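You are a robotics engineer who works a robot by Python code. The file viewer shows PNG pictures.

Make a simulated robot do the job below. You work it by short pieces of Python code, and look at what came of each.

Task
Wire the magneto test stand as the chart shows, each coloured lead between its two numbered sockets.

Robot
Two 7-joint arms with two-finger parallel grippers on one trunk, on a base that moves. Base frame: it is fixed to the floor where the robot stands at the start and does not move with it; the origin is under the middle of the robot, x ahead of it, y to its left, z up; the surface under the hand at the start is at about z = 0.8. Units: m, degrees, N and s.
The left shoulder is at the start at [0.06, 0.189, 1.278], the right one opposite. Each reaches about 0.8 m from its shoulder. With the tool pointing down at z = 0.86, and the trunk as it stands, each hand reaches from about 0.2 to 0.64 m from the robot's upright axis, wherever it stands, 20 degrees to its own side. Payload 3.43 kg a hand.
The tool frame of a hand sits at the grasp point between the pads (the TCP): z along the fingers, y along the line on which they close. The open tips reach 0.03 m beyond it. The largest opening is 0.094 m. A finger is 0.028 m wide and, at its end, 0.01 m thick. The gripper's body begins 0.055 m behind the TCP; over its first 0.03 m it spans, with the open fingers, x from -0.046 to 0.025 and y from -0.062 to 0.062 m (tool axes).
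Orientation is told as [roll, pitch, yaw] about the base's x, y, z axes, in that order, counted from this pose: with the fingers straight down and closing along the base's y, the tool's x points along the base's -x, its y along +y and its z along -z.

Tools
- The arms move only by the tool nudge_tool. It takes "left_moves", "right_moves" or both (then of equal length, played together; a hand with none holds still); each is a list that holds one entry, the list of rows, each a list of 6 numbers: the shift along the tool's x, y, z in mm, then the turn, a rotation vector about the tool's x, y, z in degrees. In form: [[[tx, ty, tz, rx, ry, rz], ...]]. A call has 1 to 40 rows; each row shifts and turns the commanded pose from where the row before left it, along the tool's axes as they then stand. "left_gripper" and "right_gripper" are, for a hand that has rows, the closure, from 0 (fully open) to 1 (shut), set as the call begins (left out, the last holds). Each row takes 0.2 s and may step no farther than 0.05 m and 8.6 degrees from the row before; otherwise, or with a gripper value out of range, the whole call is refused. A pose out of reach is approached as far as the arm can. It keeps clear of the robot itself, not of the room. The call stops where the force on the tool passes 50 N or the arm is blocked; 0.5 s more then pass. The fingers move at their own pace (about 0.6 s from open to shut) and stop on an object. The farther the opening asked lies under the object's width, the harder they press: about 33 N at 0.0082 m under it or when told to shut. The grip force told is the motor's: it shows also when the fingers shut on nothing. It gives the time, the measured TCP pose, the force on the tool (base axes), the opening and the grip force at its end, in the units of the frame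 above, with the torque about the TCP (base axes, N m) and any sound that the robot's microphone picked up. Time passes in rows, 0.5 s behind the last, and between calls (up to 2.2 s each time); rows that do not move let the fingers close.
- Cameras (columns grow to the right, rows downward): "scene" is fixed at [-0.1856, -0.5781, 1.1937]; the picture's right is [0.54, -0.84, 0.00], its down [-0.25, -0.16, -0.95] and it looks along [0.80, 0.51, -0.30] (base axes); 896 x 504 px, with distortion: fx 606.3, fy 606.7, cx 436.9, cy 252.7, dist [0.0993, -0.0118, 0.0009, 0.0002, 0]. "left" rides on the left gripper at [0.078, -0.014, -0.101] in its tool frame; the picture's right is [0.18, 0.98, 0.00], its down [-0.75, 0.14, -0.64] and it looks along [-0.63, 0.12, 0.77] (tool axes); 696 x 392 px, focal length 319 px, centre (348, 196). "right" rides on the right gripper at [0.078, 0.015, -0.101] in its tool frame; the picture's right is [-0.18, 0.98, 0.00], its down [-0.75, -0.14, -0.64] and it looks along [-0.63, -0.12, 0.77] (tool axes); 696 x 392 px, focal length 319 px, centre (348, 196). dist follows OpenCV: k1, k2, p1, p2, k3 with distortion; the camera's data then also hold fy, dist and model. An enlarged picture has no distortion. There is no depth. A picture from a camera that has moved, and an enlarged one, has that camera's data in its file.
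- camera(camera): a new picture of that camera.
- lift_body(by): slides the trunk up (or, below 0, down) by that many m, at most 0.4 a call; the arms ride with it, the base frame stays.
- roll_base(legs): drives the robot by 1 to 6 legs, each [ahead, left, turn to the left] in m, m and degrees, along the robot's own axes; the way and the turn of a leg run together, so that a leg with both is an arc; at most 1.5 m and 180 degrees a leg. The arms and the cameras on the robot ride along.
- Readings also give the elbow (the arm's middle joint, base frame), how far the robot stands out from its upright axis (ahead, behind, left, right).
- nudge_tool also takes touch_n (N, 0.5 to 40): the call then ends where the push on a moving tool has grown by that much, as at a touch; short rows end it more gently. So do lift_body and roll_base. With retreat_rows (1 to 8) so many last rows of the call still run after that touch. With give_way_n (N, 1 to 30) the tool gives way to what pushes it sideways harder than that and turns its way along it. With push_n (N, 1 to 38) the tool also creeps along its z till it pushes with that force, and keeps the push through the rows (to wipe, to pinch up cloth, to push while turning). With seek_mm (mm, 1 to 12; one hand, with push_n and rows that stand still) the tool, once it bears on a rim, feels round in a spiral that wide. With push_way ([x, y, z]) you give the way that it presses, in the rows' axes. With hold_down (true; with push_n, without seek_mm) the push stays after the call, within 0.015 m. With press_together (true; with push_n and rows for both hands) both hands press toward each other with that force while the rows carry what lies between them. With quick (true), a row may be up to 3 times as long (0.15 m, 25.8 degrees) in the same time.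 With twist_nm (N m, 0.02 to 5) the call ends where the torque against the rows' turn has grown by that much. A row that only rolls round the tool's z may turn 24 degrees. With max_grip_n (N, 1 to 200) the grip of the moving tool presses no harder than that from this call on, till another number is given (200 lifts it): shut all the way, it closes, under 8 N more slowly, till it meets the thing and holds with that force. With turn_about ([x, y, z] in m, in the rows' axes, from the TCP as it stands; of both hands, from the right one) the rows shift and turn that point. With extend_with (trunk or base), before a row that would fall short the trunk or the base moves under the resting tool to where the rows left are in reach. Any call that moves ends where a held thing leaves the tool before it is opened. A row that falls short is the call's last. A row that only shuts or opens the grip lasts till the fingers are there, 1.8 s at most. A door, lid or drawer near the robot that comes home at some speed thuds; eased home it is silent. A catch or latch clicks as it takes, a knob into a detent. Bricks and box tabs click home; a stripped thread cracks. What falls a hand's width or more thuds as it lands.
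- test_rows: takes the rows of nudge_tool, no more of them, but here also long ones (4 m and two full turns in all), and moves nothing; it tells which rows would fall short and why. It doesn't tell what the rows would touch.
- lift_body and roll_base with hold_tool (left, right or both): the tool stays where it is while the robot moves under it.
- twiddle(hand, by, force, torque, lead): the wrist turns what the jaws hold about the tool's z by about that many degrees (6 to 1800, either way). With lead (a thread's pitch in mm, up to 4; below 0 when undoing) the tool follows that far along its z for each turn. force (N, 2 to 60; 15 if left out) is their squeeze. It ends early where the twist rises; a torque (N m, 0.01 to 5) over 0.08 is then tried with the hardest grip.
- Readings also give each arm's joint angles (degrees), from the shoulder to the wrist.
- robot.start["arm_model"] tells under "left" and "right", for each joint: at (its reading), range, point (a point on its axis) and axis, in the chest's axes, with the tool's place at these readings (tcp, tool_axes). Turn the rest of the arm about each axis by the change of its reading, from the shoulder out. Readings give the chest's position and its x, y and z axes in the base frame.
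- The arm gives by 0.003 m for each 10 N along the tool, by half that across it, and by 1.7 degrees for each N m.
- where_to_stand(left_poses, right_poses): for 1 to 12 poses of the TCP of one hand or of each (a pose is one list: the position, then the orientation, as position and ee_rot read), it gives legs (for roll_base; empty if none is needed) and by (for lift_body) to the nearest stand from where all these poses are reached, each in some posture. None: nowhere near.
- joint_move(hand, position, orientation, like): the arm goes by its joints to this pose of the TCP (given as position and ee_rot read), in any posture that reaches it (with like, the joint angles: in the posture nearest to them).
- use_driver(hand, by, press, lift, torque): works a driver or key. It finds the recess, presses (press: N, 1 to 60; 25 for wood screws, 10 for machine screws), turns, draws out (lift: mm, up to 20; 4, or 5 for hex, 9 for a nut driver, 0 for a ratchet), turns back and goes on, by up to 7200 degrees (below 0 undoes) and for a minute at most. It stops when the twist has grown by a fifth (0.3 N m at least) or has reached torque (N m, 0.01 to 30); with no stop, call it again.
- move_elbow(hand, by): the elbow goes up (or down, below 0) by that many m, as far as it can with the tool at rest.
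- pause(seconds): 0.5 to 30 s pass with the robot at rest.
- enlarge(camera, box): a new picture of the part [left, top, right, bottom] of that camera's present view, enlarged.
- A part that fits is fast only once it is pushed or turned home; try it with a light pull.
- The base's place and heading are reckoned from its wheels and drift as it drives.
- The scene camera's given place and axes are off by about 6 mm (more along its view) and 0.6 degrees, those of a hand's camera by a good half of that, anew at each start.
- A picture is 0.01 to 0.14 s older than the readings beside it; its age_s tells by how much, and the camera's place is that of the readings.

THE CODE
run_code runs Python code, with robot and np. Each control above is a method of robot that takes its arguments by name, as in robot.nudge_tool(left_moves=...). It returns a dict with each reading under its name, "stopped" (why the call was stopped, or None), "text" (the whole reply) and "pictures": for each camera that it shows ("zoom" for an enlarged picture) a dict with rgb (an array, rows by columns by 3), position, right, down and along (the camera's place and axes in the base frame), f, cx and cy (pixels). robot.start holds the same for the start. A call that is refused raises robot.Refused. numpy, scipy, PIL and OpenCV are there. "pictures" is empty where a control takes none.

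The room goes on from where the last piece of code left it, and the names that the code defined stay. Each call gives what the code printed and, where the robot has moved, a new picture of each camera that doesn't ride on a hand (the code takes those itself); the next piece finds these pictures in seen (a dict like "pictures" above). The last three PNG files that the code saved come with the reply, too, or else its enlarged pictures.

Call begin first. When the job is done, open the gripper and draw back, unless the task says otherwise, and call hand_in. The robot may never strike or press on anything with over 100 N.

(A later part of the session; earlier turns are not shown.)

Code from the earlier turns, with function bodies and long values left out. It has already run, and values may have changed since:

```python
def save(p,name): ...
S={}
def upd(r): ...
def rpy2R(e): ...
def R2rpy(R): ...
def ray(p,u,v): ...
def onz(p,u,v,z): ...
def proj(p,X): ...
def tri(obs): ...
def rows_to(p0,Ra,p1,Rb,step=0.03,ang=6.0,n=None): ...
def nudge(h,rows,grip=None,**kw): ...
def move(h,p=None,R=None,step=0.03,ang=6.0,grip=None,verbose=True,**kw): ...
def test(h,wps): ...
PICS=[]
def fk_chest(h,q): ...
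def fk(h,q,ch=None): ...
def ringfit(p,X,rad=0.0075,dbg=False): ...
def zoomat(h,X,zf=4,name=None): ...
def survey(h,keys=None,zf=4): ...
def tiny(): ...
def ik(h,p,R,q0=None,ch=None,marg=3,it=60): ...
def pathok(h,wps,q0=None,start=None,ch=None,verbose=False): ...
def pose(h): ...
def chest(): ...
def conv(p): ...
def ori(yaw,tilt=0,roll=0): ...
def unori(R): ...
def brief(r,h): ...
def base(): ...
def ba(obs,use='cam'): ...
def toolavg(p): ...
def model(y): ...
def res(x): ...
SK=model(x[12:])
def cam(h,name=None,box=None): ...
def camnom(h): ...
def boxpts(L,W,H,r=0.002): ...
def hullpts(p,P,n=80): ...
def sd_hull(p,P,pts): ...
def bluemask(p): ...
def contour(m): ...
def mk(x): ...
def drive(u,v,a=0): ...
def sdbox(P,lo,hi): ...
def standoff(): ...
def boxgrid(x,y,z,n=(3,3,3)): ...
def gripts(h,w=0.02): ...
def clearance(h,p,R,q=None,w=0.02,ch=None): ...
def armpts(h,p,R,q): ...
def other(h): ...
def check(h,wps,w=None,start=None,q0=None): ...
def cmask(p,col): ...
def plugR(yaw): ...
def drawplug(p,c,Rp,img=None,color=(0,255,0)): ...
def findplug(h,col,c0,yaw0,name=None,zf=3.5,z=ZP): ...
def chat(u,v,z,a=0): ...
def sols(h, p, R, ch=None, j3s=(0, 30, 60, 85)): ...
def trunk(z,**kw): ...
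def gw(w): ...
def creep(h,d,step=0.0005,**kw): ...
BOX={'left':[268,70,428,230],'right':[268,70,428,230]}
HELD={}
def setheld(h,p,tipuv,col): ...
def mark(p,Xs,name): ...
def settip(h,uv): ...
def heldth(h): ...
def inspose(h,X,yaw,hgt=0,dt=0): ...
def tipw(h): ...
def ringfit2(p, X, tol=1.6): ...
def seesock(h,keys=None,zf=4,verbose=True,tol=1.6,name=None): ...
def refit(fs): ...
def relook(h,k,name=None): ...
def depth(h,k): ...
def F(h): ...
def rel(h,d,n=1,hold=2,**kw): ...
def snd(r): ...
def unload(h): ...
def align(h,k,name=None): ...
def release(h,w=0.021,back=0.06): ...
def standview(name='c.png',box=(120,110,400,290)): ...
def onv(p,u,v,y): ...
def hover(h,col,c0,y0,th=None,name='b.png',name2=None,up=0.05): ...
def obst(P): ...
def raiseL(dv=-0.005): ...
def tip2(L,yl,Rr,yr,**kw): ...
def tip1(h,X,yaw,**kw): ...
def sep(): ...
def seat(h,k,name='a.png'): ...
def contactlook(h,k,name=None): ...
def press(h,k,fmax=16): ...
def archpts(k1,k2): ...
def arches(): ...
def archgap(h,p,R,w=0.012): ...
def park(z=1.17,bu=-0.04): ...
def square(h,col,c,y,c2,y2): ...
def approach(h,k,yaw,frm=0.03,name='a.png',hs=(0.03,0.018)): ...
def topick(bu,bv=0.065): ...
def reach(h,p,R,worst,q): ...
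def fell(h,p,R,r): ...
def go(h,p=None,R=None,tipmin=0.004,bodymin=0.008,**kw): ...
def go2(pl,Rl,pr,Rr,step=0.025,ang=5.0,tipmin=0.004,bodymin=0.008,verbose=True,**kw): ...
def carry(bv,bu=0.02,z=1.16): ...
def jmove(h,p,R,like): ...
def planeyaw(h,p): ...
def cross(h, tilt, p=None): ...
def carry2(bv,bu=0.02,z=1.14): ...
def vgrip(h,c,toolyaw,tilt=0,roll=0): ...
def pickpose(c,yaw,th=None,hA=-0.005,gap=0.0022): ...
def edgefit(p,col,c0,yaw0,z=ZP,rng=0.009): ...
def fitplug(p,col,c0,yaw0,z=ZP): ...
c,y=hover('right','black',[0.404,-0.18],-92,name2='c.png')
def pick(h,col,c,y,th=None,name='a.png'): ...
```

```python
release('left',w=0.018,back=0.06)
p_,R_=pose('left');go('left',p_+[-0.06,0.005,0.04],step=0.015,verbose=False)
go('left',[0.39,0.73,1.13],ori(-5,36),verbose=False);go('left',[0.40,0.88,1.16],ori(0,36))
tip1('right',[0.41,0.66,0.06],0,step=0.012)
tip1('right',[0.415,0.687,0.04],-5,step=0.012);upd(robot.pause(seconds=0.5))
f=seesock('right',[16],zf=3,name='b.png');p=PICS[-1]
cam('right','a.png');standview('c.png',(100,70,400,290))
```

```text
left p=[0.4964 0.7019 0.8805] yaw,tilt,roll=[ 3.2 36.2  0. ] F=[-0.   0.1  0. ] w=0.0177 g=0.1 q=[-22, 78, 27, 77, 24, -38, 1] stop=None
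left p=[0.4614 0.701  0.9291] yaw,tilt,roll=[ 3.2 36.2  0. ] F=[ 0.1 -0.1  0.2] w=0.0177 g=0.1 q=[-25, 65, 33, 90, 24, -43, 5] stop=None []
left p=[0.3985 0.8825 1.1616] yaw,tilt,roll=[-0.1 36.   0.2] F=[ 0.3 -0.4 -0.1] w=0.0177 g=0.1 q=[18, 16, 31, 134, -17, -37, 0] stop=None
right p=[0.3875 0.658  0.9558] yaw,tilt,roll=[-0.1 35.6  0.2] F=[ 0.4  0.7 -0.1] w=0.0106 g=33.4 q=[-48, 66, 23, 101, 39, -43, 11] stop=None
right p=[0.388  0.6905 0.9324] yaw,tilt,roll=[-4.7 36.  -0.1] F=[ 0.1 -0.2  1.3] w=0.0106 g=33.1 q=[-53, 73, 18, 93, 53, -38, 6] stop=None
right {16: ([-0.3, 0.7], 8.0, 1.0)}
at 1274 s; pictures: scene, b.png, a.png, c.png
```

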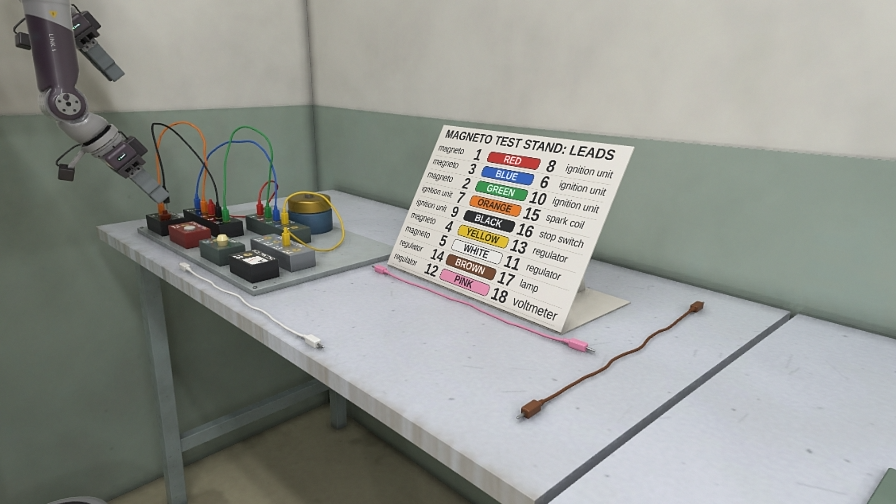

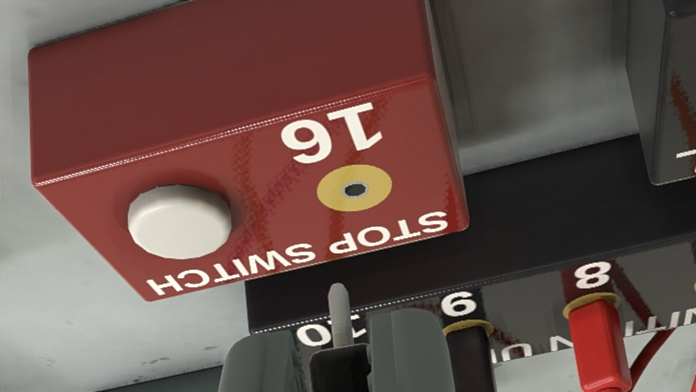

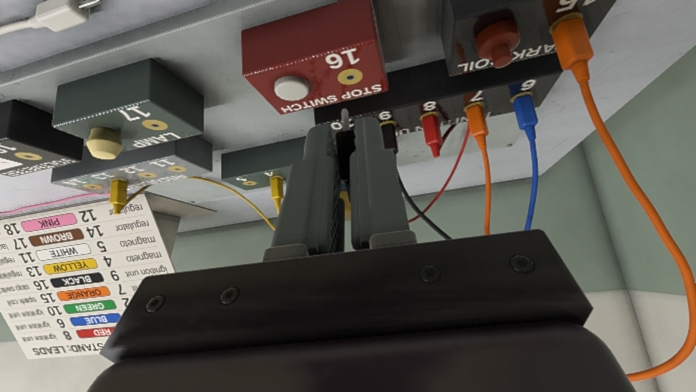

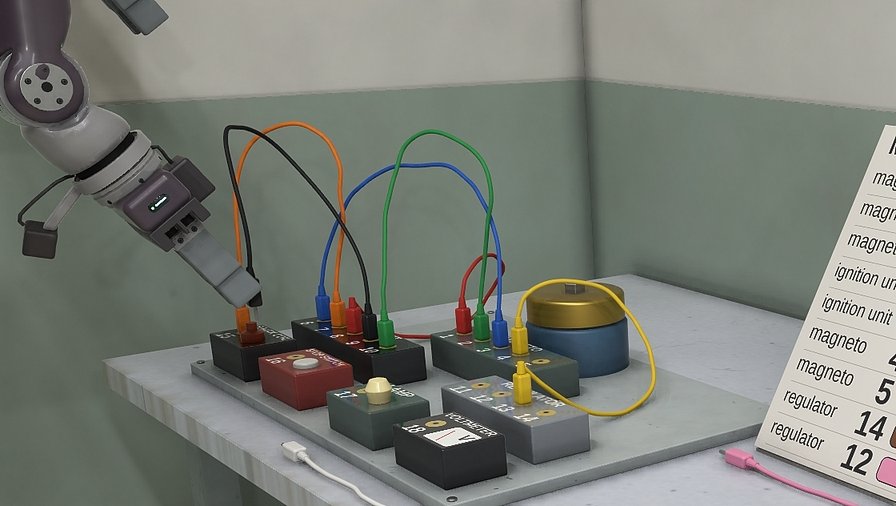

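```python
approach('right',16,-5,frm=0,hs=(0,0.022),name='b.png')
if seat('right',16):
    release('right',w=0.018,back=0.06)
    p_,R_=pose('right');go('right',p_+[-0.02,0,0.01],step=0.015,verbose=False)
standview('c.png',(100,70,400,290))
```

```text
right p=[0.4185 0.6902 0.9034] yaw,tilt,roll=[-5.3 35.7  0.1] F=[-0.2  0.1 -0.2] w=0.0106 g=33.1 q=[-49, 80, 15, 85, 54, -36, 0] stop=None
right 16 socket-tip mm [-0.1  -0.66 -9.  ] ring r 8.06 1.0 vs map [-0.03  1.13]
right 16 socket-tip mm [-0.28  0.11 -3.62] ring r 8.03 1.0 vs map [-1.1   0.36]
-0.8:(-0,0,1) -0.0:(0,-1,-0) -0.4:(0,-0,-0) -0.4:(1,1,0) 0.7:(-1,0,0) 4.1:(1,1,1) 2.3:(1,2,1) 2.8:(1,1,1) 4.1:(1,1,3) 4.9:(2,1,2) 8.0:(0,-0,2) 7.8:(0,-1,5) 8.1:(1,-1,5) 8.9:(1,-0,7) 9.1:(0,-1,10) 9.4:(0,-1,10) 13.6:(1,-1,7)['heard: snap'] 14.0:(1,0,8) 13.9:(1,-0,8) 14.0:(2,-1,12) 14.0:(1,-0,10) 14.0:(-1,-0,14) 14.0:(-2,-2,17)
right 16 seated snap True tip-map [  0.5   0.7 -14. ]
unloaded [-0.3 -0.9  0.1]
right p=[0.4195 0.6886 0.88  ] yaw,tilt,roll=[-5.3 35.6  0.3] F=[ 0.4 -0.2 -0.2] w=0.0179 g=0.0 q=[-48, 85, 15, 80, 54, -36, 0] stop=None
right p=[0.3859 0.6907 0.9294] yaw,tilt,roll=[-5.3 35.7  0.2] F=[-0.8  0.1 -0.6] w=0.0179 g=0.1 q=[-53, 73, 19, 92, 53, -38, 6] stop=None []
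at 1304 s; pictures: scene, b.png, a.png, c.png
```

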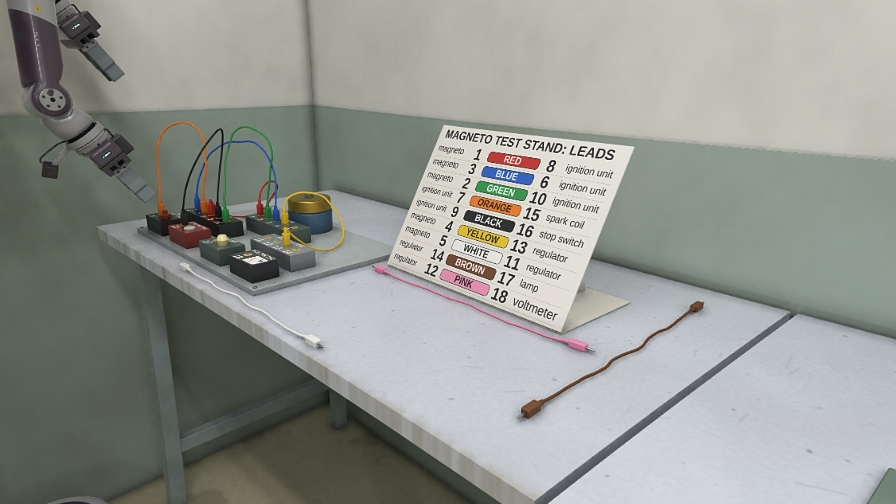

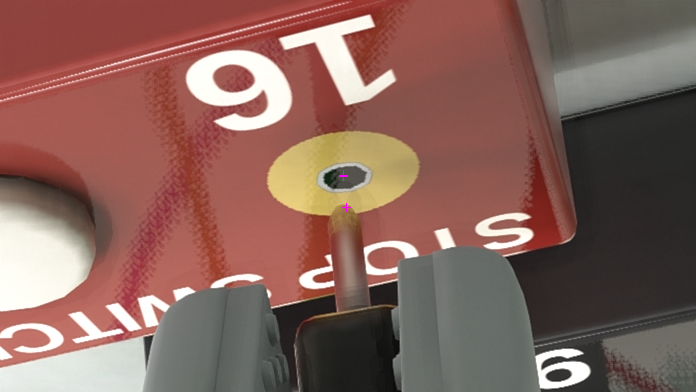

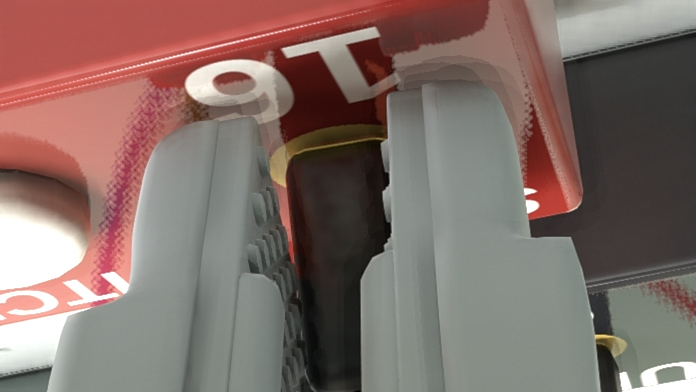

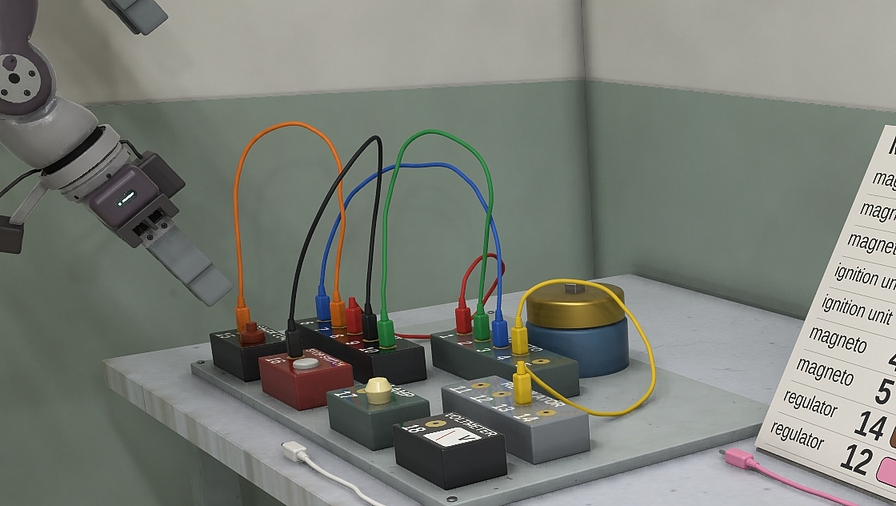

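```python
go('right',[0.37,0.55,0.97],ori(0,36),verbose=False)
park()
drive(0.08,0.10)
go('left',[0.34,0.38,1.2],ori(0,0))
trunk(1.27)
go('right',[0.385,0.09,0.92],ori(90,0),grip=gw(0.036));upd(robot.pause(seconds=0.5))
cam('right','a.png')
c,y=findplug('right','white',[0.384,0.088],-90,'b.png',zf=3)
```

```text
base [-0.0396  0.6279 -0.1   ] None
left p=[0.2685 0.8265 1.1708] yaw,tilt,roll=[ 0.  -0.1 -0.1] F=[-0.2  0.8 -0.4] w=0.0177 g=0.0 q=[2, 13, 21, 134, 1, 13, -3] stop=None
right p=[0.2694 0.4287 1.1682] yaw,tilt,roll=[0.1 0.1 0.2] F=[-0.6 -0.1  0. ] w=0.0179 g=0.0 q=[3, 18, 13, 138, 1, 11, -4] stop=None
base [ 0.0772  0.1036 -0.1   ] None
left p=[0.3403 0.3833 1.2006] yaw,tilt,roll=[ 0.1 -0.3  0. ] F=[-0.2  0.3 -0.6] w=0.0177 g=0.0 q=[24, 2, 21, 138, 0, 19, -24] stop=None
chest z 1.2706 None
right p=[0.3849 0.0893 0.9204] yaw,tilt,roll=[90.  -0.1 -0.2] F=[ 0.4 -0.4  0.1] w=0.0359 g=0.0 q=[-35, 34, 44, 99, -1, 3, -54] stop=None
white plug c=[0.3828 0.0925 0.805 ] yaw=-89.3 score=0.44
at 1329 s; pictures: scene, a.png, b.png
```

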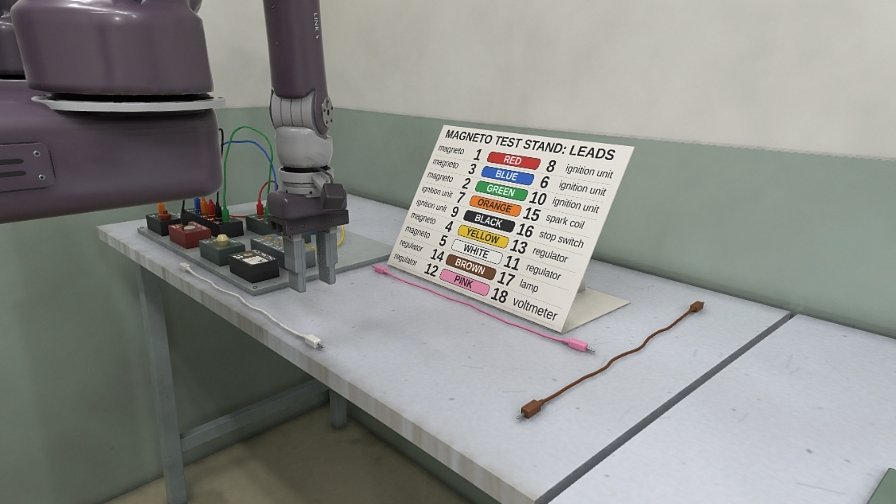

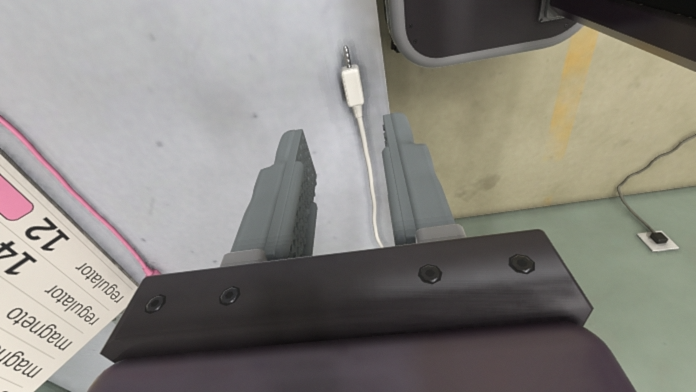

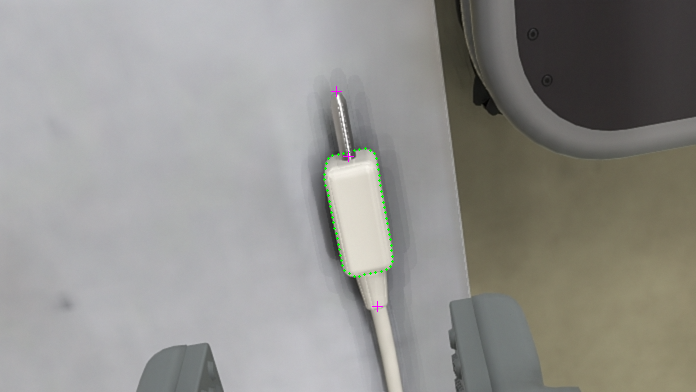

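```python
zg=vgrip('right',c,y+180)
go('right',[0.385,0.085,0.842],tipmin=-1,step=0.005,verbose=False)
go('right',[0.41,-0.06,0.845],ori(93,0),step=0.01,touch_n=5,verbose=False)
go('right',[0.42,-0.187,0.842],ori(92,0),step=0.01,touch_n=5,verbose=False)
go('right',[0.42,-0.183,zg+0.0005],step=0.002,tipmin=0,touch_n=5)
nudge('right',[[0]*6],grip=gw(0.036));upd(robot.pause(seconds=0.5))
go('right',[0.42,-0.183,0.95],tipmin=0,verbose=False)
go('right',[0.39,-0.22,1.08],ori(0,0));go('left',[0.385,0.27,1.08],ori(0,0))
trunk(1.21);drive(0.12,0.06)
standview('a.png',(200,200,620,480))
c,y=hover('left','white',[0.39,0.26],94,name2='c.png')
```

```text
right p=[0.3837 0.0928 0.8305] yaw,tilt,roll=[90.6 -0.1  0.2] F=[-0.8  0.2 -0.7] w=0.0359 g=0.0 q=[-36, 47, 56, 77, -2, 0, -52] stop=None
right p=[0.3839 0.0928 0.8302] yaw,tilt,roll=[91.  -0.2  0.2] F=[-0.2  0.  -0.2] w=0.0108 g=32.5 q=[-36, 47, 56, 76, -3, 1, -52] stop=None
right p=[ 0.4195 -0.1822  0.8307] yaw,tilt,roll=[92.3 -0.  -0.1] F=[ 0.4 -0.3  0.2] w=0.0108 g=32.7 q=[19, 46, 58, 76, -33, 0, -79] stop=None
right p=[ 0.3892 -0.2212  1.0805] yaw,tilt,roll=[-0.4 -0.1  0. ] F=[0.3 1.1 0.7] w=0.0362 g=0.1 q=[29, 31, -8, 140, 0, 16, -28] stop=None
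left p=[0.3847 0.2696 1.0792] yaw,tilt,roll=[0.  0.4 0. ] F=[ 0.8 -0.9  0.9] w=0.0177 g=0.0 q=[-5, 9, 24, 132, 0, 15, 5] stop=None
chest z 1.2158 None
base [ 0.116   0.0601 -0.1   ] None
left p=[0.3908 0.2372 0.8809] yaw,tilt,roll=[-85.9 -54.1   0.1] F=[ 0.4  0.5 -0.2] w=0.0356 g=0.0 q=[-38, 54, 37, 97, -53, 49, 8] stop=None
white plug c=[0.3889 0.2584 0.805 ] yaw=93.4 score=0.45
at 1367 s; pictures: scene, a.png, c.png, b.png
```

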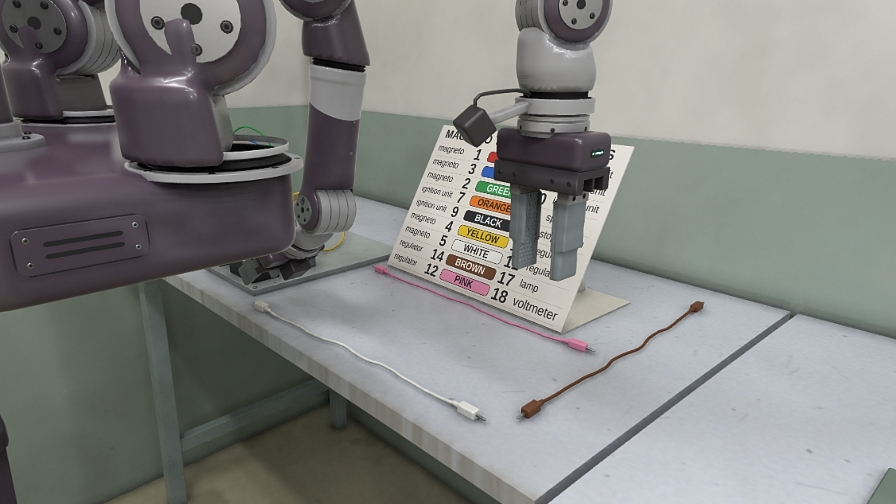

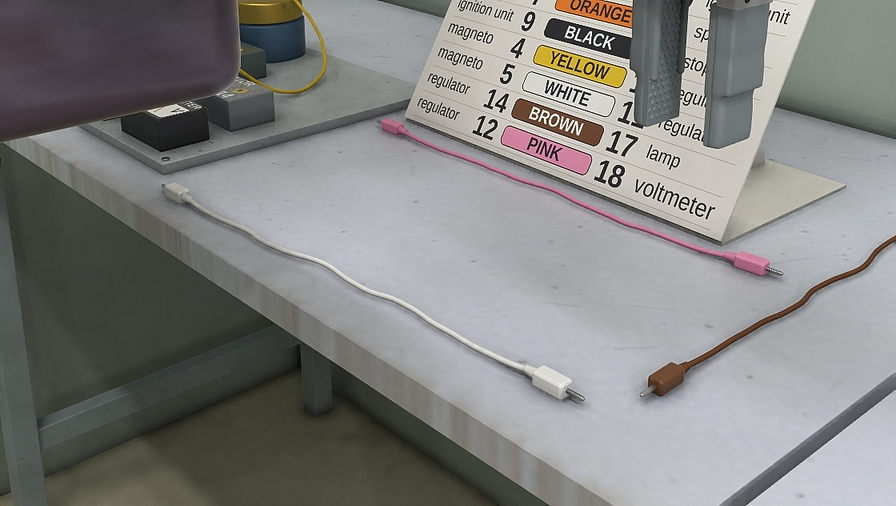

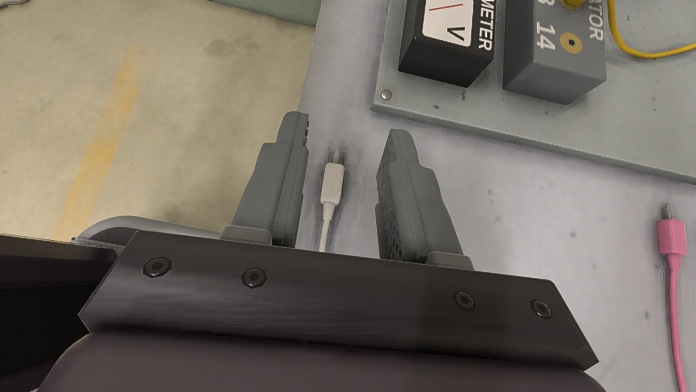

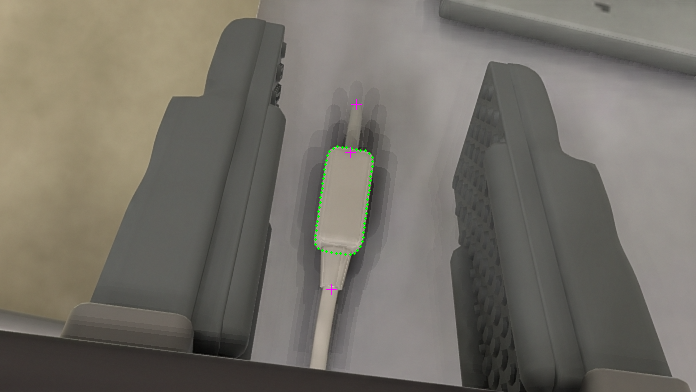

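```python
g0=pick('left','white',c,y)
p_,R_=pose('left');go('left',p_+[0,-0.003,0.04],tipmin=-1,step=0.012,verbose=False)
go('left',[0.42,p_[1]-0.005,0.91],ori(-75,0))
c,y=hover('right','white',[0.42,-0.18],-88)
```

```text
white plug c=[0.3899 0.2589 0.805 ] yaw=93.2 score=0.45
left p=[0.3902 0.2384 0.8294] yaw,tilt,roll=[-86.4 -54.2  -0.1] F=[-0.2  0.8  2. ] w=0.0356 g=0.0 q=[-38, 64, 37, 88, -54, 48, 9] stop=stopped in row 9 (left hand): the force on the tool changed by as much as was asked; the commanded pose now lies on the row's line, as far along as the tool got
corner z 0.8004964030127707
left p=[0.3904 0.2387 0.8301] yaw,tilt,roll=[-86.7 -54.2  -0.1] F=[-0.1 -0.1  0.5] w=0.0109 g=32.6 q=[-38, 64, 37, 88, -54, 48, 9] stop=None
tip [ 7.6949  0.     53.528 ] uv [349.1867  98.2143]
left p=[0.419  0.2361 0.9102] yaw,tilt,roll=[-74.8   0.2   0.1] F=[ 0.   0.2 -0.2] w=0.0109 g=33.0 q=[-3, 16, 56, 108, -85, 0, 13] stop=None
right p=[ 0.4185 -0.158   0.879 ] yaw,tilt,roll=[ 91.8 -54.2   0.1] F=[-0.   0.1 -0.1] w=0.0362 g=0.1 q=[-30, 67, 10, 118, -73, 48, 18] stop=None
white plug c=[ 0.4195 -0.1782  0.805 ] yaw=-91.5 score=0.42
at 1382 s; pictures: scene, a.png, b.png
```

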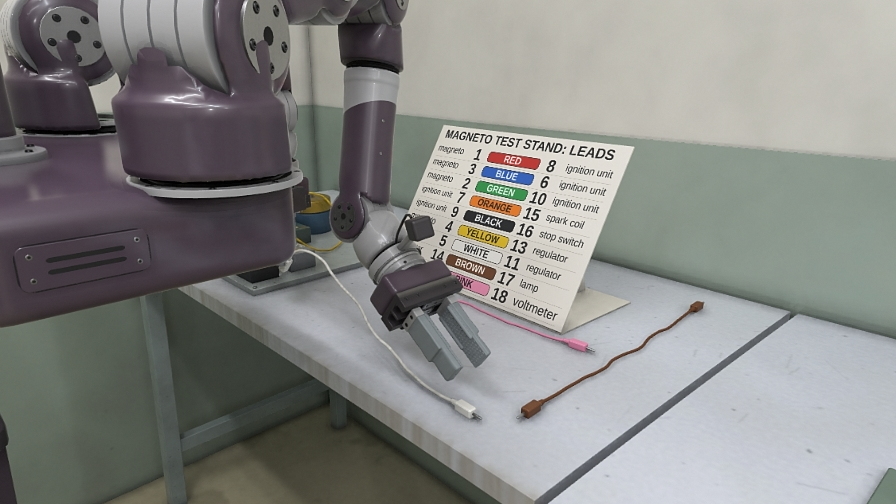

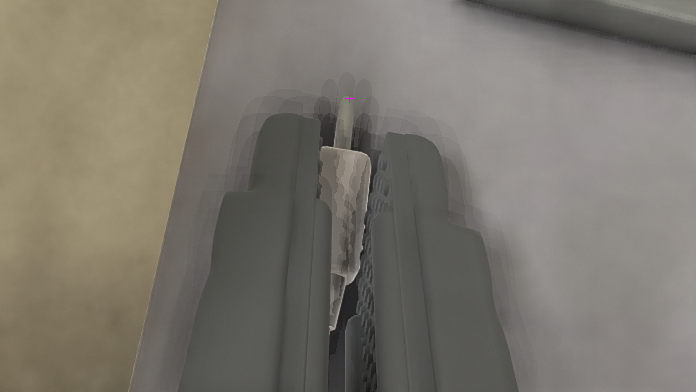

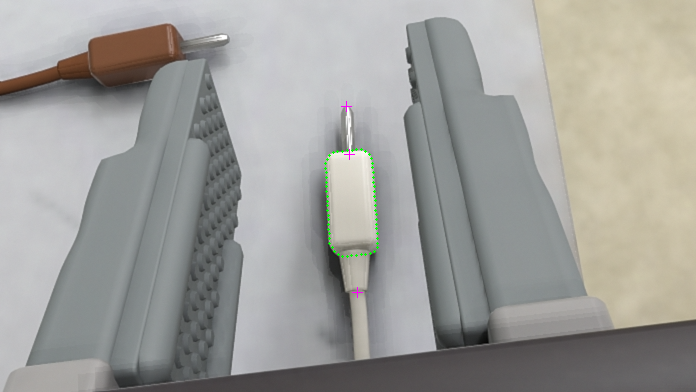

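```python
settip('left',(347,96))
g0=pick('right','white',c,y)
carry(0.47,bu=0.02)
standview('b.png',(40,0,400,290))
```

```text
[ 7.9424 -0.5139 53.8704]
white plug c=[ 0.4194 -0.178   0.805 ] yaw=-91.7 score=0.43
right p=[ 0.4214 -0.1563  0.8295] yaw,tilt,roll=[ 88.4 -53.8  -0.1] F=[ 0.4  0.7 -0.3] w=0.0362 g=0.0 q=[-29, 76, 9, 109, -69, 48, 16] stop=stopped in row 14 (right hand): the force on the tool changed by as much as was asked; the commanded pose now lies on the row's line, as far along as the tool got
corner z 0.8004844125876983
right p=[ 0.42   -0.1564  0.8292] yaw,tilt,roll=[ 88.5 -53.8  -0.1] F=[-0.6 -0.2  0. ] w=0.0111 g=32.7 q=[-29, 76, 9, 109, -70, 48, 16] stop=None
tip [ 9.6534  0.     53.8967] uv [337.6892  92.0863]
Traceback (most recent call last):
  File "code77", line 41, in carry
    carry2(bv,bu,z)
    ~~~~~~^^^^^^^^^
  File "code83", line 4, in carry2
    go2([u,b[1]+0.14,1.0],ori(-60,0),[u,b[1]-0.14,1.0],ori(60,0),verbose=False)
    ~~~^^^^^^^^^^^^^^^^^^^^^^^^^^^^^^^^^^^^^^^^^^^^^^^^^^^^^^^^^^^^^^^^^^^^^^^^
  File "code77", line 29, in go2
    fell(h,*T[h],r)
    ~~~~^^^^^^^^^^^
  File "code77", line 7, in fell
    if not r['stopped'] and (np.linalg.norm(pose(h)[0]-p)>0.007 or np.degrees(Rot.from_matrix(pose(h)[1].T@R).magnitude())>2): raise RuntimeError('fell short: '+brief(r,h)+str([l for l in r['text'].split('\n') if 'reach' in l or 'short' in l]))
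                                                                                                                               ^^^^^^^^^^^^^^^^^^^^^^^^^^^^^^^^^^^^^^^^^^^^^^^^^^^^^^^^^^^^^^^^^^^^^^^^^^^^^^^^^^^^^^^^^^^^^^^^^^^^^^^^^^^^^^^^^^^^^
RuntimeError: fell short: right p=[ 0.4277 -0.0827  1.0012] yaw,tilt,roll=[59.6  2.6  0.4] F=[0.1 0.1 4.5] w=0.011 g=33.1 q=[-9, 10, 38, 122, -165, -8, 115] stop=None[]
at 1398 s; pictures: scene, a.png
```

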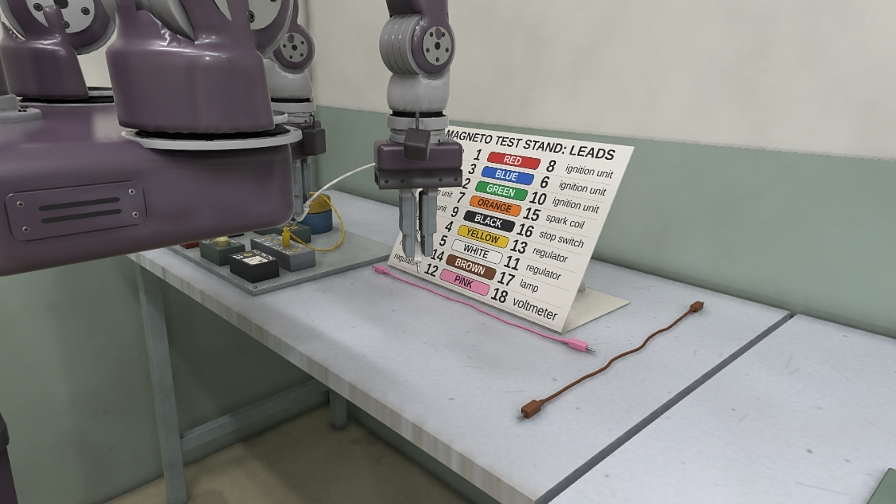

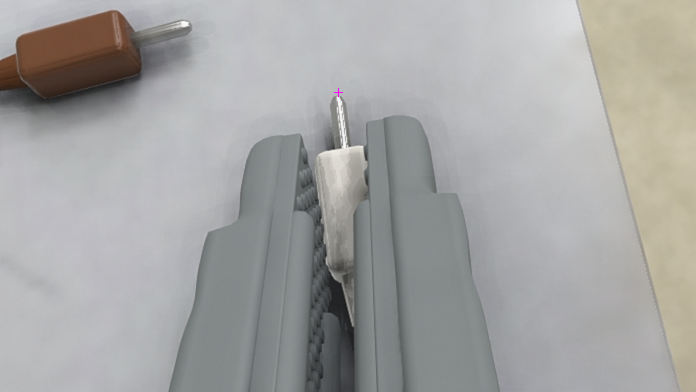

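```python
settip('right',(338,96))
print(S['left_joint angles'])
move('right',[0.45,-0.08,1.0],ori(65,18),ang=3)
drive(0.02,base()[1]);trunk(1.36);b=base()
pl,pr=np.array([b[0]+0.42,b[1]+0.122,1.05]),np.array([b[0]+0.42,b[1]-0.122,1.05]);yl,yr=planeyaw('left',pl),planeyaw('right',pr)
go2(pl,ori(yl,-3),pr,ori(45,30))
go2(pl,ori(yl,36),pr,ori(yr,36),ang=8)
```

```text
[ 9.1095 -0.0297 53.1498]
[-10.7, 9.0, 42.2, 117.3, -1.4, 11.5, -47.9]
right p=[ 0.4522 -0.0775  0.9974] yaw,tilt,roll=[65.1 15.4 -0.4] F=[ 0.6  0.1 -0.5] w=0.011 g=33.1 q=[-1, -9, 70, 101, -128, -18, 66] stop=None
base [0.0188 0.0605 0.2   ] None
chest z 1.358 None
left p=[0.4381 0.182  1.0515] yaw,tilt,roll=[-10.5  -3.    0. ] F=[ 0.6 -0.3  0.1] w=0.0109 g=32.7 q=[-10, 34, 40, 88, 0, 22, 0] stop=None
right p=[ 0.4379 -0.0606  1.0485] yaw,tilt,roll=[45.1 30.1 -0.1] F=[ 0.4 -1.  -1.1] w=0.011 g=33.1 q=[1, 2, 91, 68, -80, -21, 38] stop=None
left p=[0.4366 0.1835 1.0493] yaw,tilt,roll=[-10.2  35.9   0.2] F=[-0.1  0.2  0.4] w=0.0109 g=33.3 q=[-11, 22, 62, 98, 1, -39, 0] stop=None
right p=[ 0.4371 -0.0625  1.0513] yaw,tilt,roll=[10.4 35.7 -0.2] F=[1.1 0.2 0.1] w=0.011 g=33.0 q=[-11, -1, 95, 75, 1, -24, -1] stop=None
at 1410 s; pictures: scene
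```

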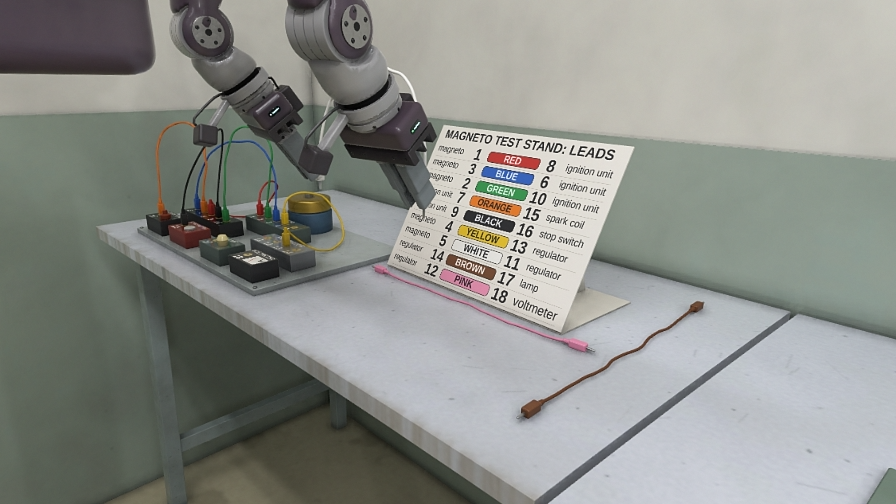

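```python
drive(0.03,0.42)
tip2([0.47,0.505,0.07],5,[0.45,0.32,0.07],5,step=0.015);sep()
upd(robot.pause(seconds=1))
refit([seesock('left',[5,11,12,14]),seesock('right',[5,11,12,14])])
cam('left','a.png');standview('c.png',(130,100,430,300))
```

```text
base [0.0364 0.4207 0.1   ] None
left p=[0.4457 0.5064 0.9645] yaw,tilt,roll=[ 5.  35.6 -0. ] F=[ 0.7  0.6 -0.9] w=0.0109 g=33.3 q=[-26, 43, 62, 82, 27, -41, 5] stop=None
right p=[0.427  0.3203 0.964 ] yaw,tilt,roll=[ 5.  36.1  0. ] F=[-0.2  0.  -0.3] w=0.011 g=33.1 q=[-21, 29, 85, 69, 14, -40, 2] stop=None
hand gap 0.047 tips [0.471 0.508 0.916] [0.451 0.322 0.916]
left {5: ([-1.7, -2.0], 8.24, 1.0), 11: ([-1.5, -2.0], 8.11, 1.0), 12: ([-1.5, -2.1], 8.11, 1.0), 14: ([-1.4, -2.1], 8.06, 1.0)}
right {5: ([-1.0, -2.1], 8.65, 1.0), 11: ([-0.9, -1.8], 8.05, 1.0), 12: ([-0.9, -1.9], 8.03, 0.83), 14: ([-0.9, -2.0], 8.01, 1.0)}
stand offset [-4.5  1.2] rot 0.86 rms [0.34 0.12]
at 1416 s; pictures: scene, a.png, c.png
```

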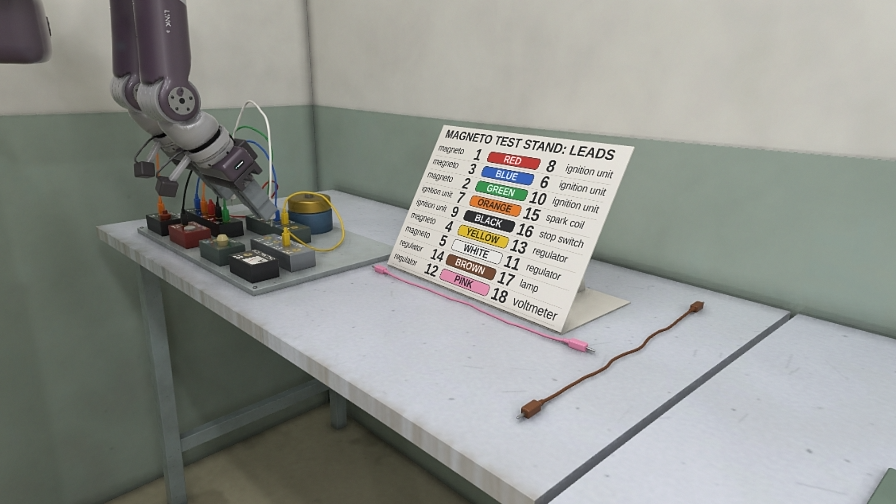

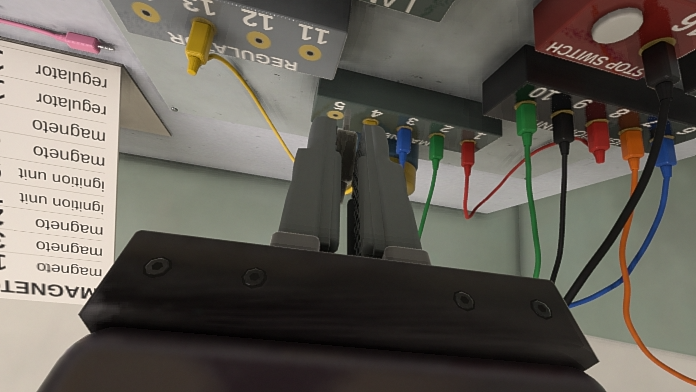

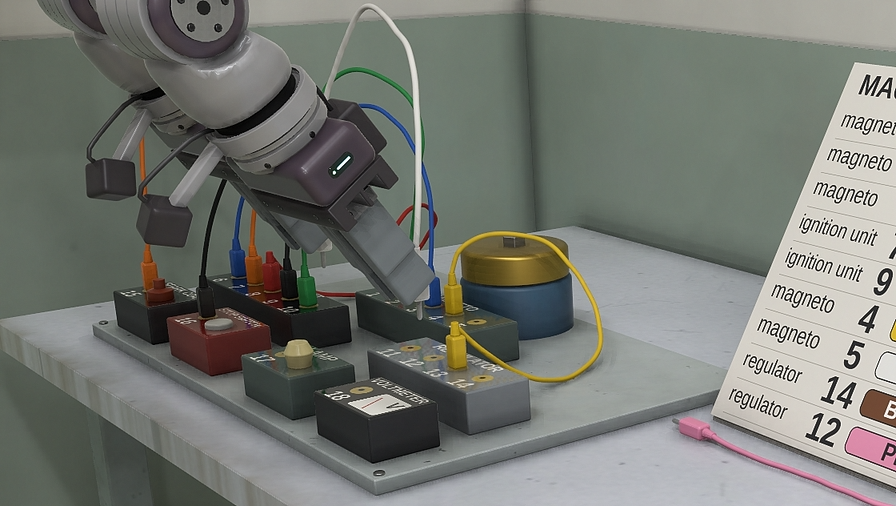

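```python
tip2([0.56,0.515,0.035],5,[0.51,0.33,0.07],5,step=0.012,verbose=False);sep()
approach('left',5,5,frm=0,hs=(0,0.016),name='b.png')
ok=seat('left',5)
standview('c.png',(130,100,430,300))
```

```text
hand gap 0.057 tips [0.561 0.517 0.88 ] [0.51  0.33  0.914]
left p=[0.5786 0.5173 0.9019] yaw,tilt,roll=[ 5.2 35.5  0. ] F=[ 0.1 -0.1 -0.1] w=0.0109 g=32.9 q=[-15, 70, 42, 56, 30, -24, -11] stop=None
left 5 socket-tip mm [ 1.95  1.02 -8.07] ring r 8.24 1.0 vs map [0.54 0.42]
left 5 socket-tip mm [-0.51  0.16 -3.4 ] ring r 8.18 0.9583333333333334 vs map [0.21 0.43]
-0.3:(-0,-0,-0) -0.3:(0,0,-1) -0.6:(-0,-0,1) 1.7:(1,-0,0) 1.8:(1,0,0) 2.7:(1,2,2) 3.3:(-0,-1,2) 4.7:(-1,-1,3) 5.4:(0,-2,2) 6.3:(-1,-1,2) 6.4:(-1,-1,3) 8.1:(-2,-1,5) 7.9:(-1,-0,8) 8.0:(-1,-1,8) 9.8:(-2,0,10) 11.6:(-2,1,8) 12.3:(-1,1,8)['heard: snap'] 13.5:(-1,1,9) 13.5:(-1,1,8) 13.5:(-1,1,11) 13.5:(-2,2,14) 13.6:(-1,-1,15) 13.5:(-1,1,18)
left 5 seated snap True tip-map [  0.4   1.4 -13.5]
unloaded [ 3.  -0.7  1.1]
at 1444 s; pictures: scene, b.png, a.png, c.png
```

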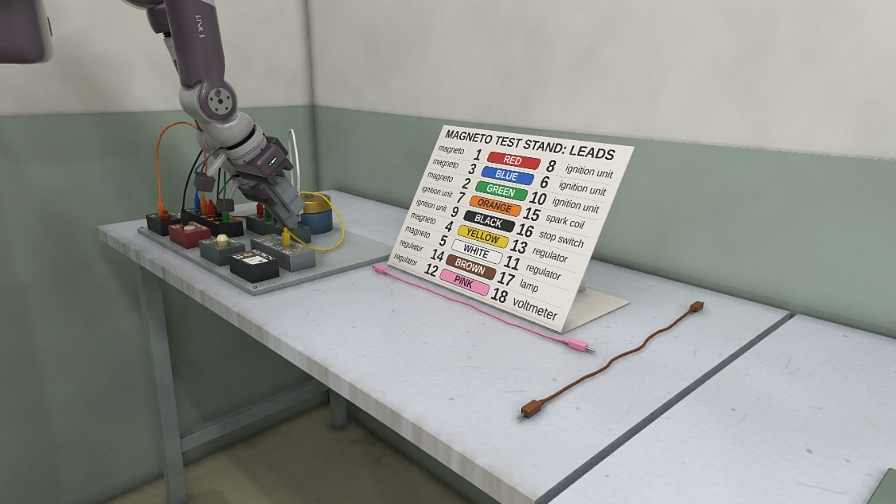

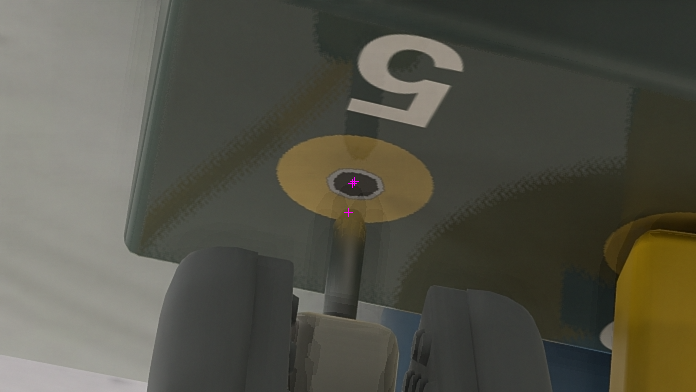

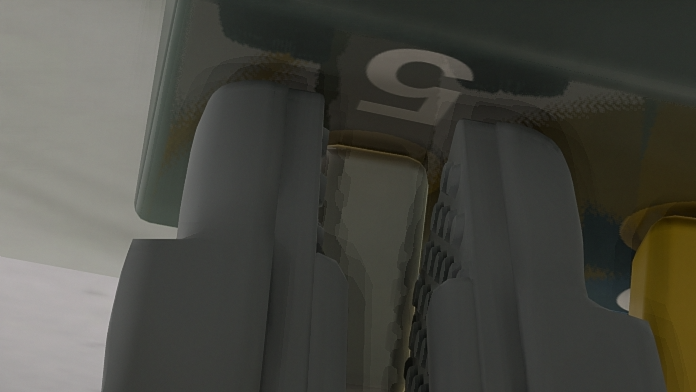

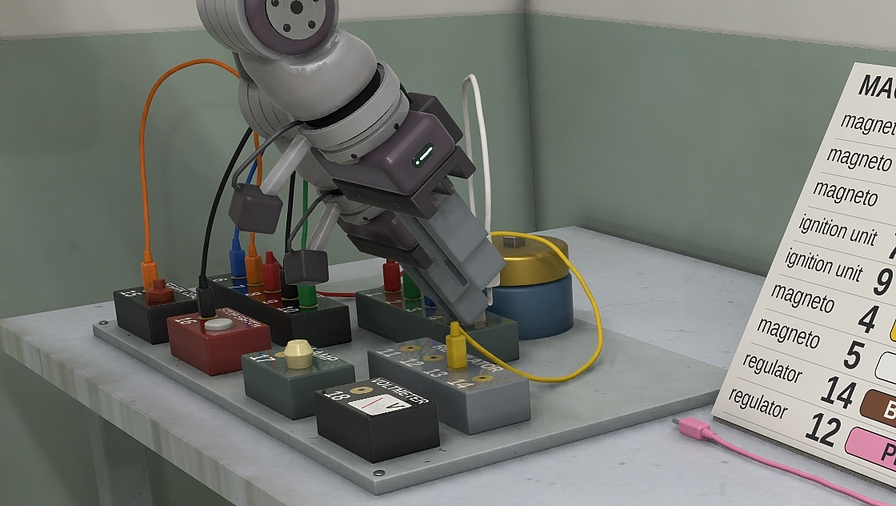

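```python
release('left',w=0.019,back=0.06)
p_,R_=pose('left');go('left',p_+[-0.08,0.0,0.04],step=0.015,verbose=False)
go('left',[0.42,0.54,1.05],ori(0,36),verbose=False);go('left',[0.42,0.57,1.15],ori(0,36),verbose=False);go('left',[0.43,0.69,1.17],ori(0,36))
tip1('right',[0.49,0.46,0.06],-5,step=0.012)
approach('right',11,-5,frm=0.02,name='b.png')
if seat('right',11):
    release('right',w=0.021,back=0.06)
    p_,R_=pose('right');go('right',p_+[-0.05,0,0.04],step=0.015,verbose=False)
standview('c.png',(130,100,430,300))
```

```text
left p=[0.5789 0.5197 0.8799] yaw,tilt,roll=[ 5.  35.6 -0. ] F=[0.3 0.6 0.1] w=0.0189 g=0.0 q=[-15, 75, 40, 52, 30, -24, -11] stop=None
left p=[0.5447 0.5171 0.9279] yaw,tilt,roll=[ 5.  35.6 -0. ] F=[ 0.3  0.2 -0.4] w=0.0189 g=0.0 q=[-17, 59, 49, 65, 27, -29, -6] stop=None []
left p=[0.4289 0.6899 1.1702] yaw,tilt,roll=[ 0.2 36.3  0.2] F=[0.2 0.6 0.3] w=0.0189 g=0.0 q=[21, 1, 48, 121, -26, -27, 7] stop=None
right p=[0.4662 0.4639 0.9554] yaw,tilt,roll=[-5.1 36.1 -0.1] F=[-0.3  0.  -0.5] w=0.011 g=33.3 q=[-44, 51, 57, 62, 62, -30, -16] stop=None
right p=[0.4997 0.4872 0.9007] yaw,tilt,roll=[-5.2 36.1 -0.1] F=[-0.1 -0.   1. ] w=0.011 g=32.5 q=[-43, 71, 42, 51, 70, -28, -26] stop=None
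right 11 socket-tip mm [ 1.46  0.16 -6.44] ring r 8.1 1.0 vs map [0.81 0.65]
right 11 socket-tip mm [ 0.24 -0.14 -4.58] ring r 8.11 1.0 vs map [0.8  1.46]
-0.6:(0,-0,-1) -0.6:(1,0,-0) -0.2:(0,0,-1) 0.6:(-1,0,0) 2.9:(-1,-0,0) 3.3:(-2,1,1) 5.0:(-1,-0,3) 4.1:(0,-2,4) 5.4:(-1,-2,2) 7.2:(2,2,2) 8.4:(-1,-0,5) 8.7:(-2,1,6) 9.7:(1,0,7) 9.2:(-1,-2,10) 9.5:(1,-1,10) 13.6:(-0,-1,7) 13.1:(-1,-1,8)['heard: snap'] 13.0:(-0,-1,8) 12.9:(-1,-2,10) 12.9:(-3,-1,13) 13.0:(-1,-2,12) 13.1:(0,-2,15) 13.1:(-1,-1,17)
right 11 seated snap True tip-map [  0.9   1.2 -13.1]
unloaded [0.9 1.  0.3]
right p=[0.4999 0.4869 0.8801] yaw,tilt,roll=[-4.8 36.1  0.1] F=[-0.7  0.2  0.4] w=0.0207 g=0.0 q=[-43, 76, 40, 48, 70, -28, -26] stop=None
right p=[0.4647 0.4892 0.9275] yaw,tilt,roll=[-4.8 36.2  0.1] F=[ 0.3 -0.2  1.1] w=0.0207 g=0.1 q=[-47, 60, 50, 58, 68, -30, -19] stop=None []
at 1491 s; pictures: scene, b.png, a.png, c.png
```

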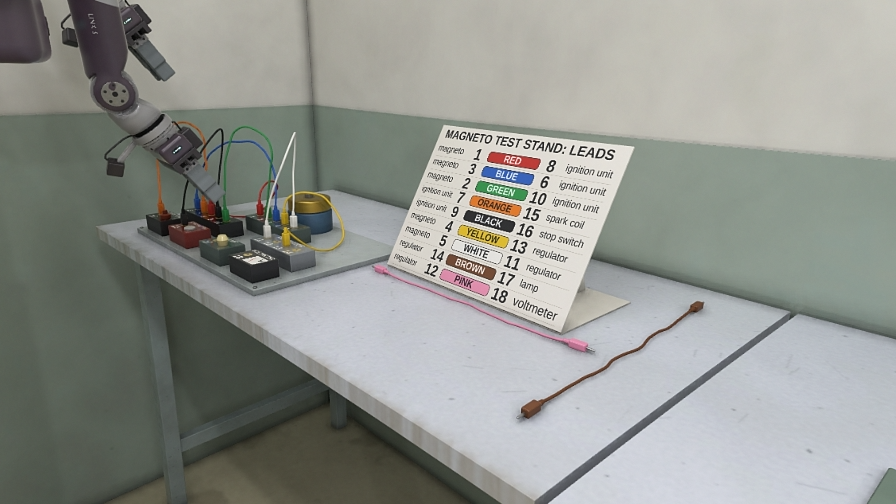

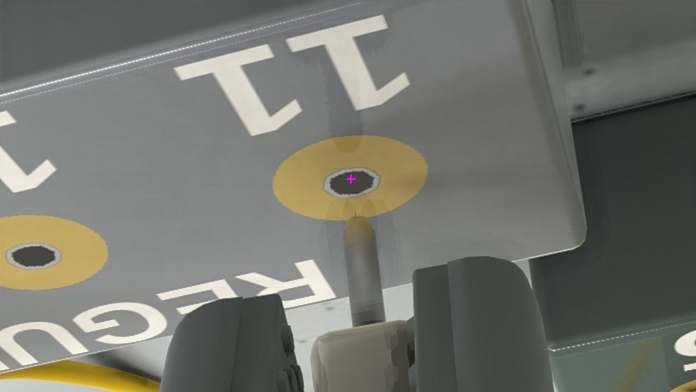

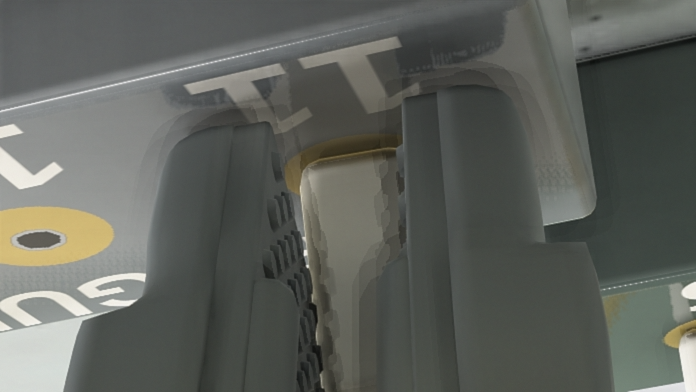

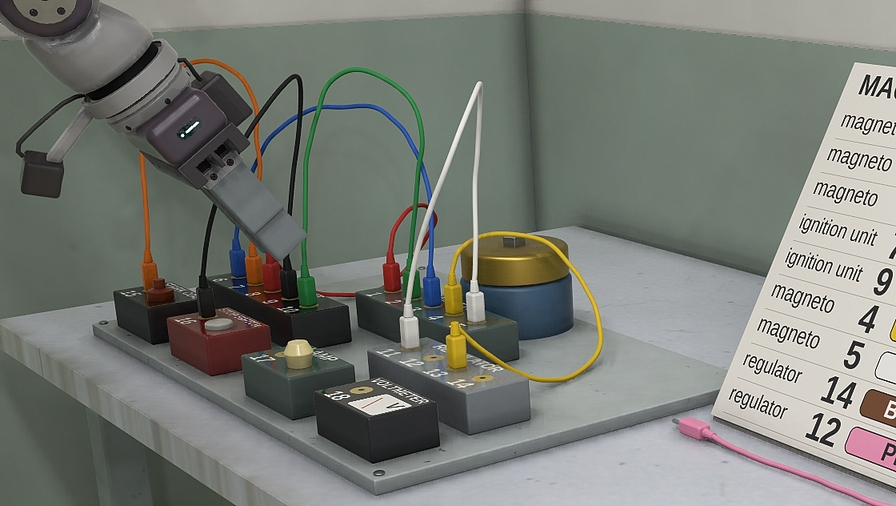

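```python
park()
drive(0.17,0.06)
go('left',[0.45,0.30,1.2],ori(0,0))
trunk(1.27)
go('right',[0.60,-0.22,1.0],ori(60,0),grip=gw(0.036),verbose=False)
go('right',[0.645,-0.18,0.91],ori(90,0));upd(robot.pause(seconds=0.5))
cam('right','a.png')
c,y=findplug('right','pink',[0.648,-0.177],-90,'b.png',zf=3)
```

```text
base [-0.0441  0.42    0.    ] None
left p=[0.2669 0.6186 1.1686] yaw,tilt,roll=[-0. -0.  0.] F=[ 1.1 -0.6 -1.2] w=0.0189 g=0.1 q=[2, 0, 39, 122, 0, 19, -2] stop=None
right p=[0.2649 0.2169 1.1707] yaw,tilt,roll=[ 0.4  0.  -0.1] F=[-0.1 -0.1 -0.2] w=0.0207 g=0.0 q=[3, -5, 46, 118, 0, 21, -3] stop=None
base [ 0.1724  0.0547 -0.3   ] None
left p=[0.4469 0.3039 1.1978] yaw,tilt,roll=[-0.   0.2 -0.4] F=[-0.6  0.8  0.4] w=0.0189 g=0.1 q=[16, -10, 42, 125, 1, 23, -17] stop=None
chest z 1.2699 None
right p=[ 0.6475 -0.1806  0.9111] yaw,tilt,roll=[89.9  0.2 -0.2] F=[-0.3  0.   0.1] w=0.0356 g=0.0 q=[6, 47, 42, 66, 0, 24, -97] stop=None
pink plug c=[ 0.6547 -0.1697  0.805 ] yaw=-84.8 rms=0.13mm n=61mm
at 1515 s; pictures: scene, a.png, b.png
```

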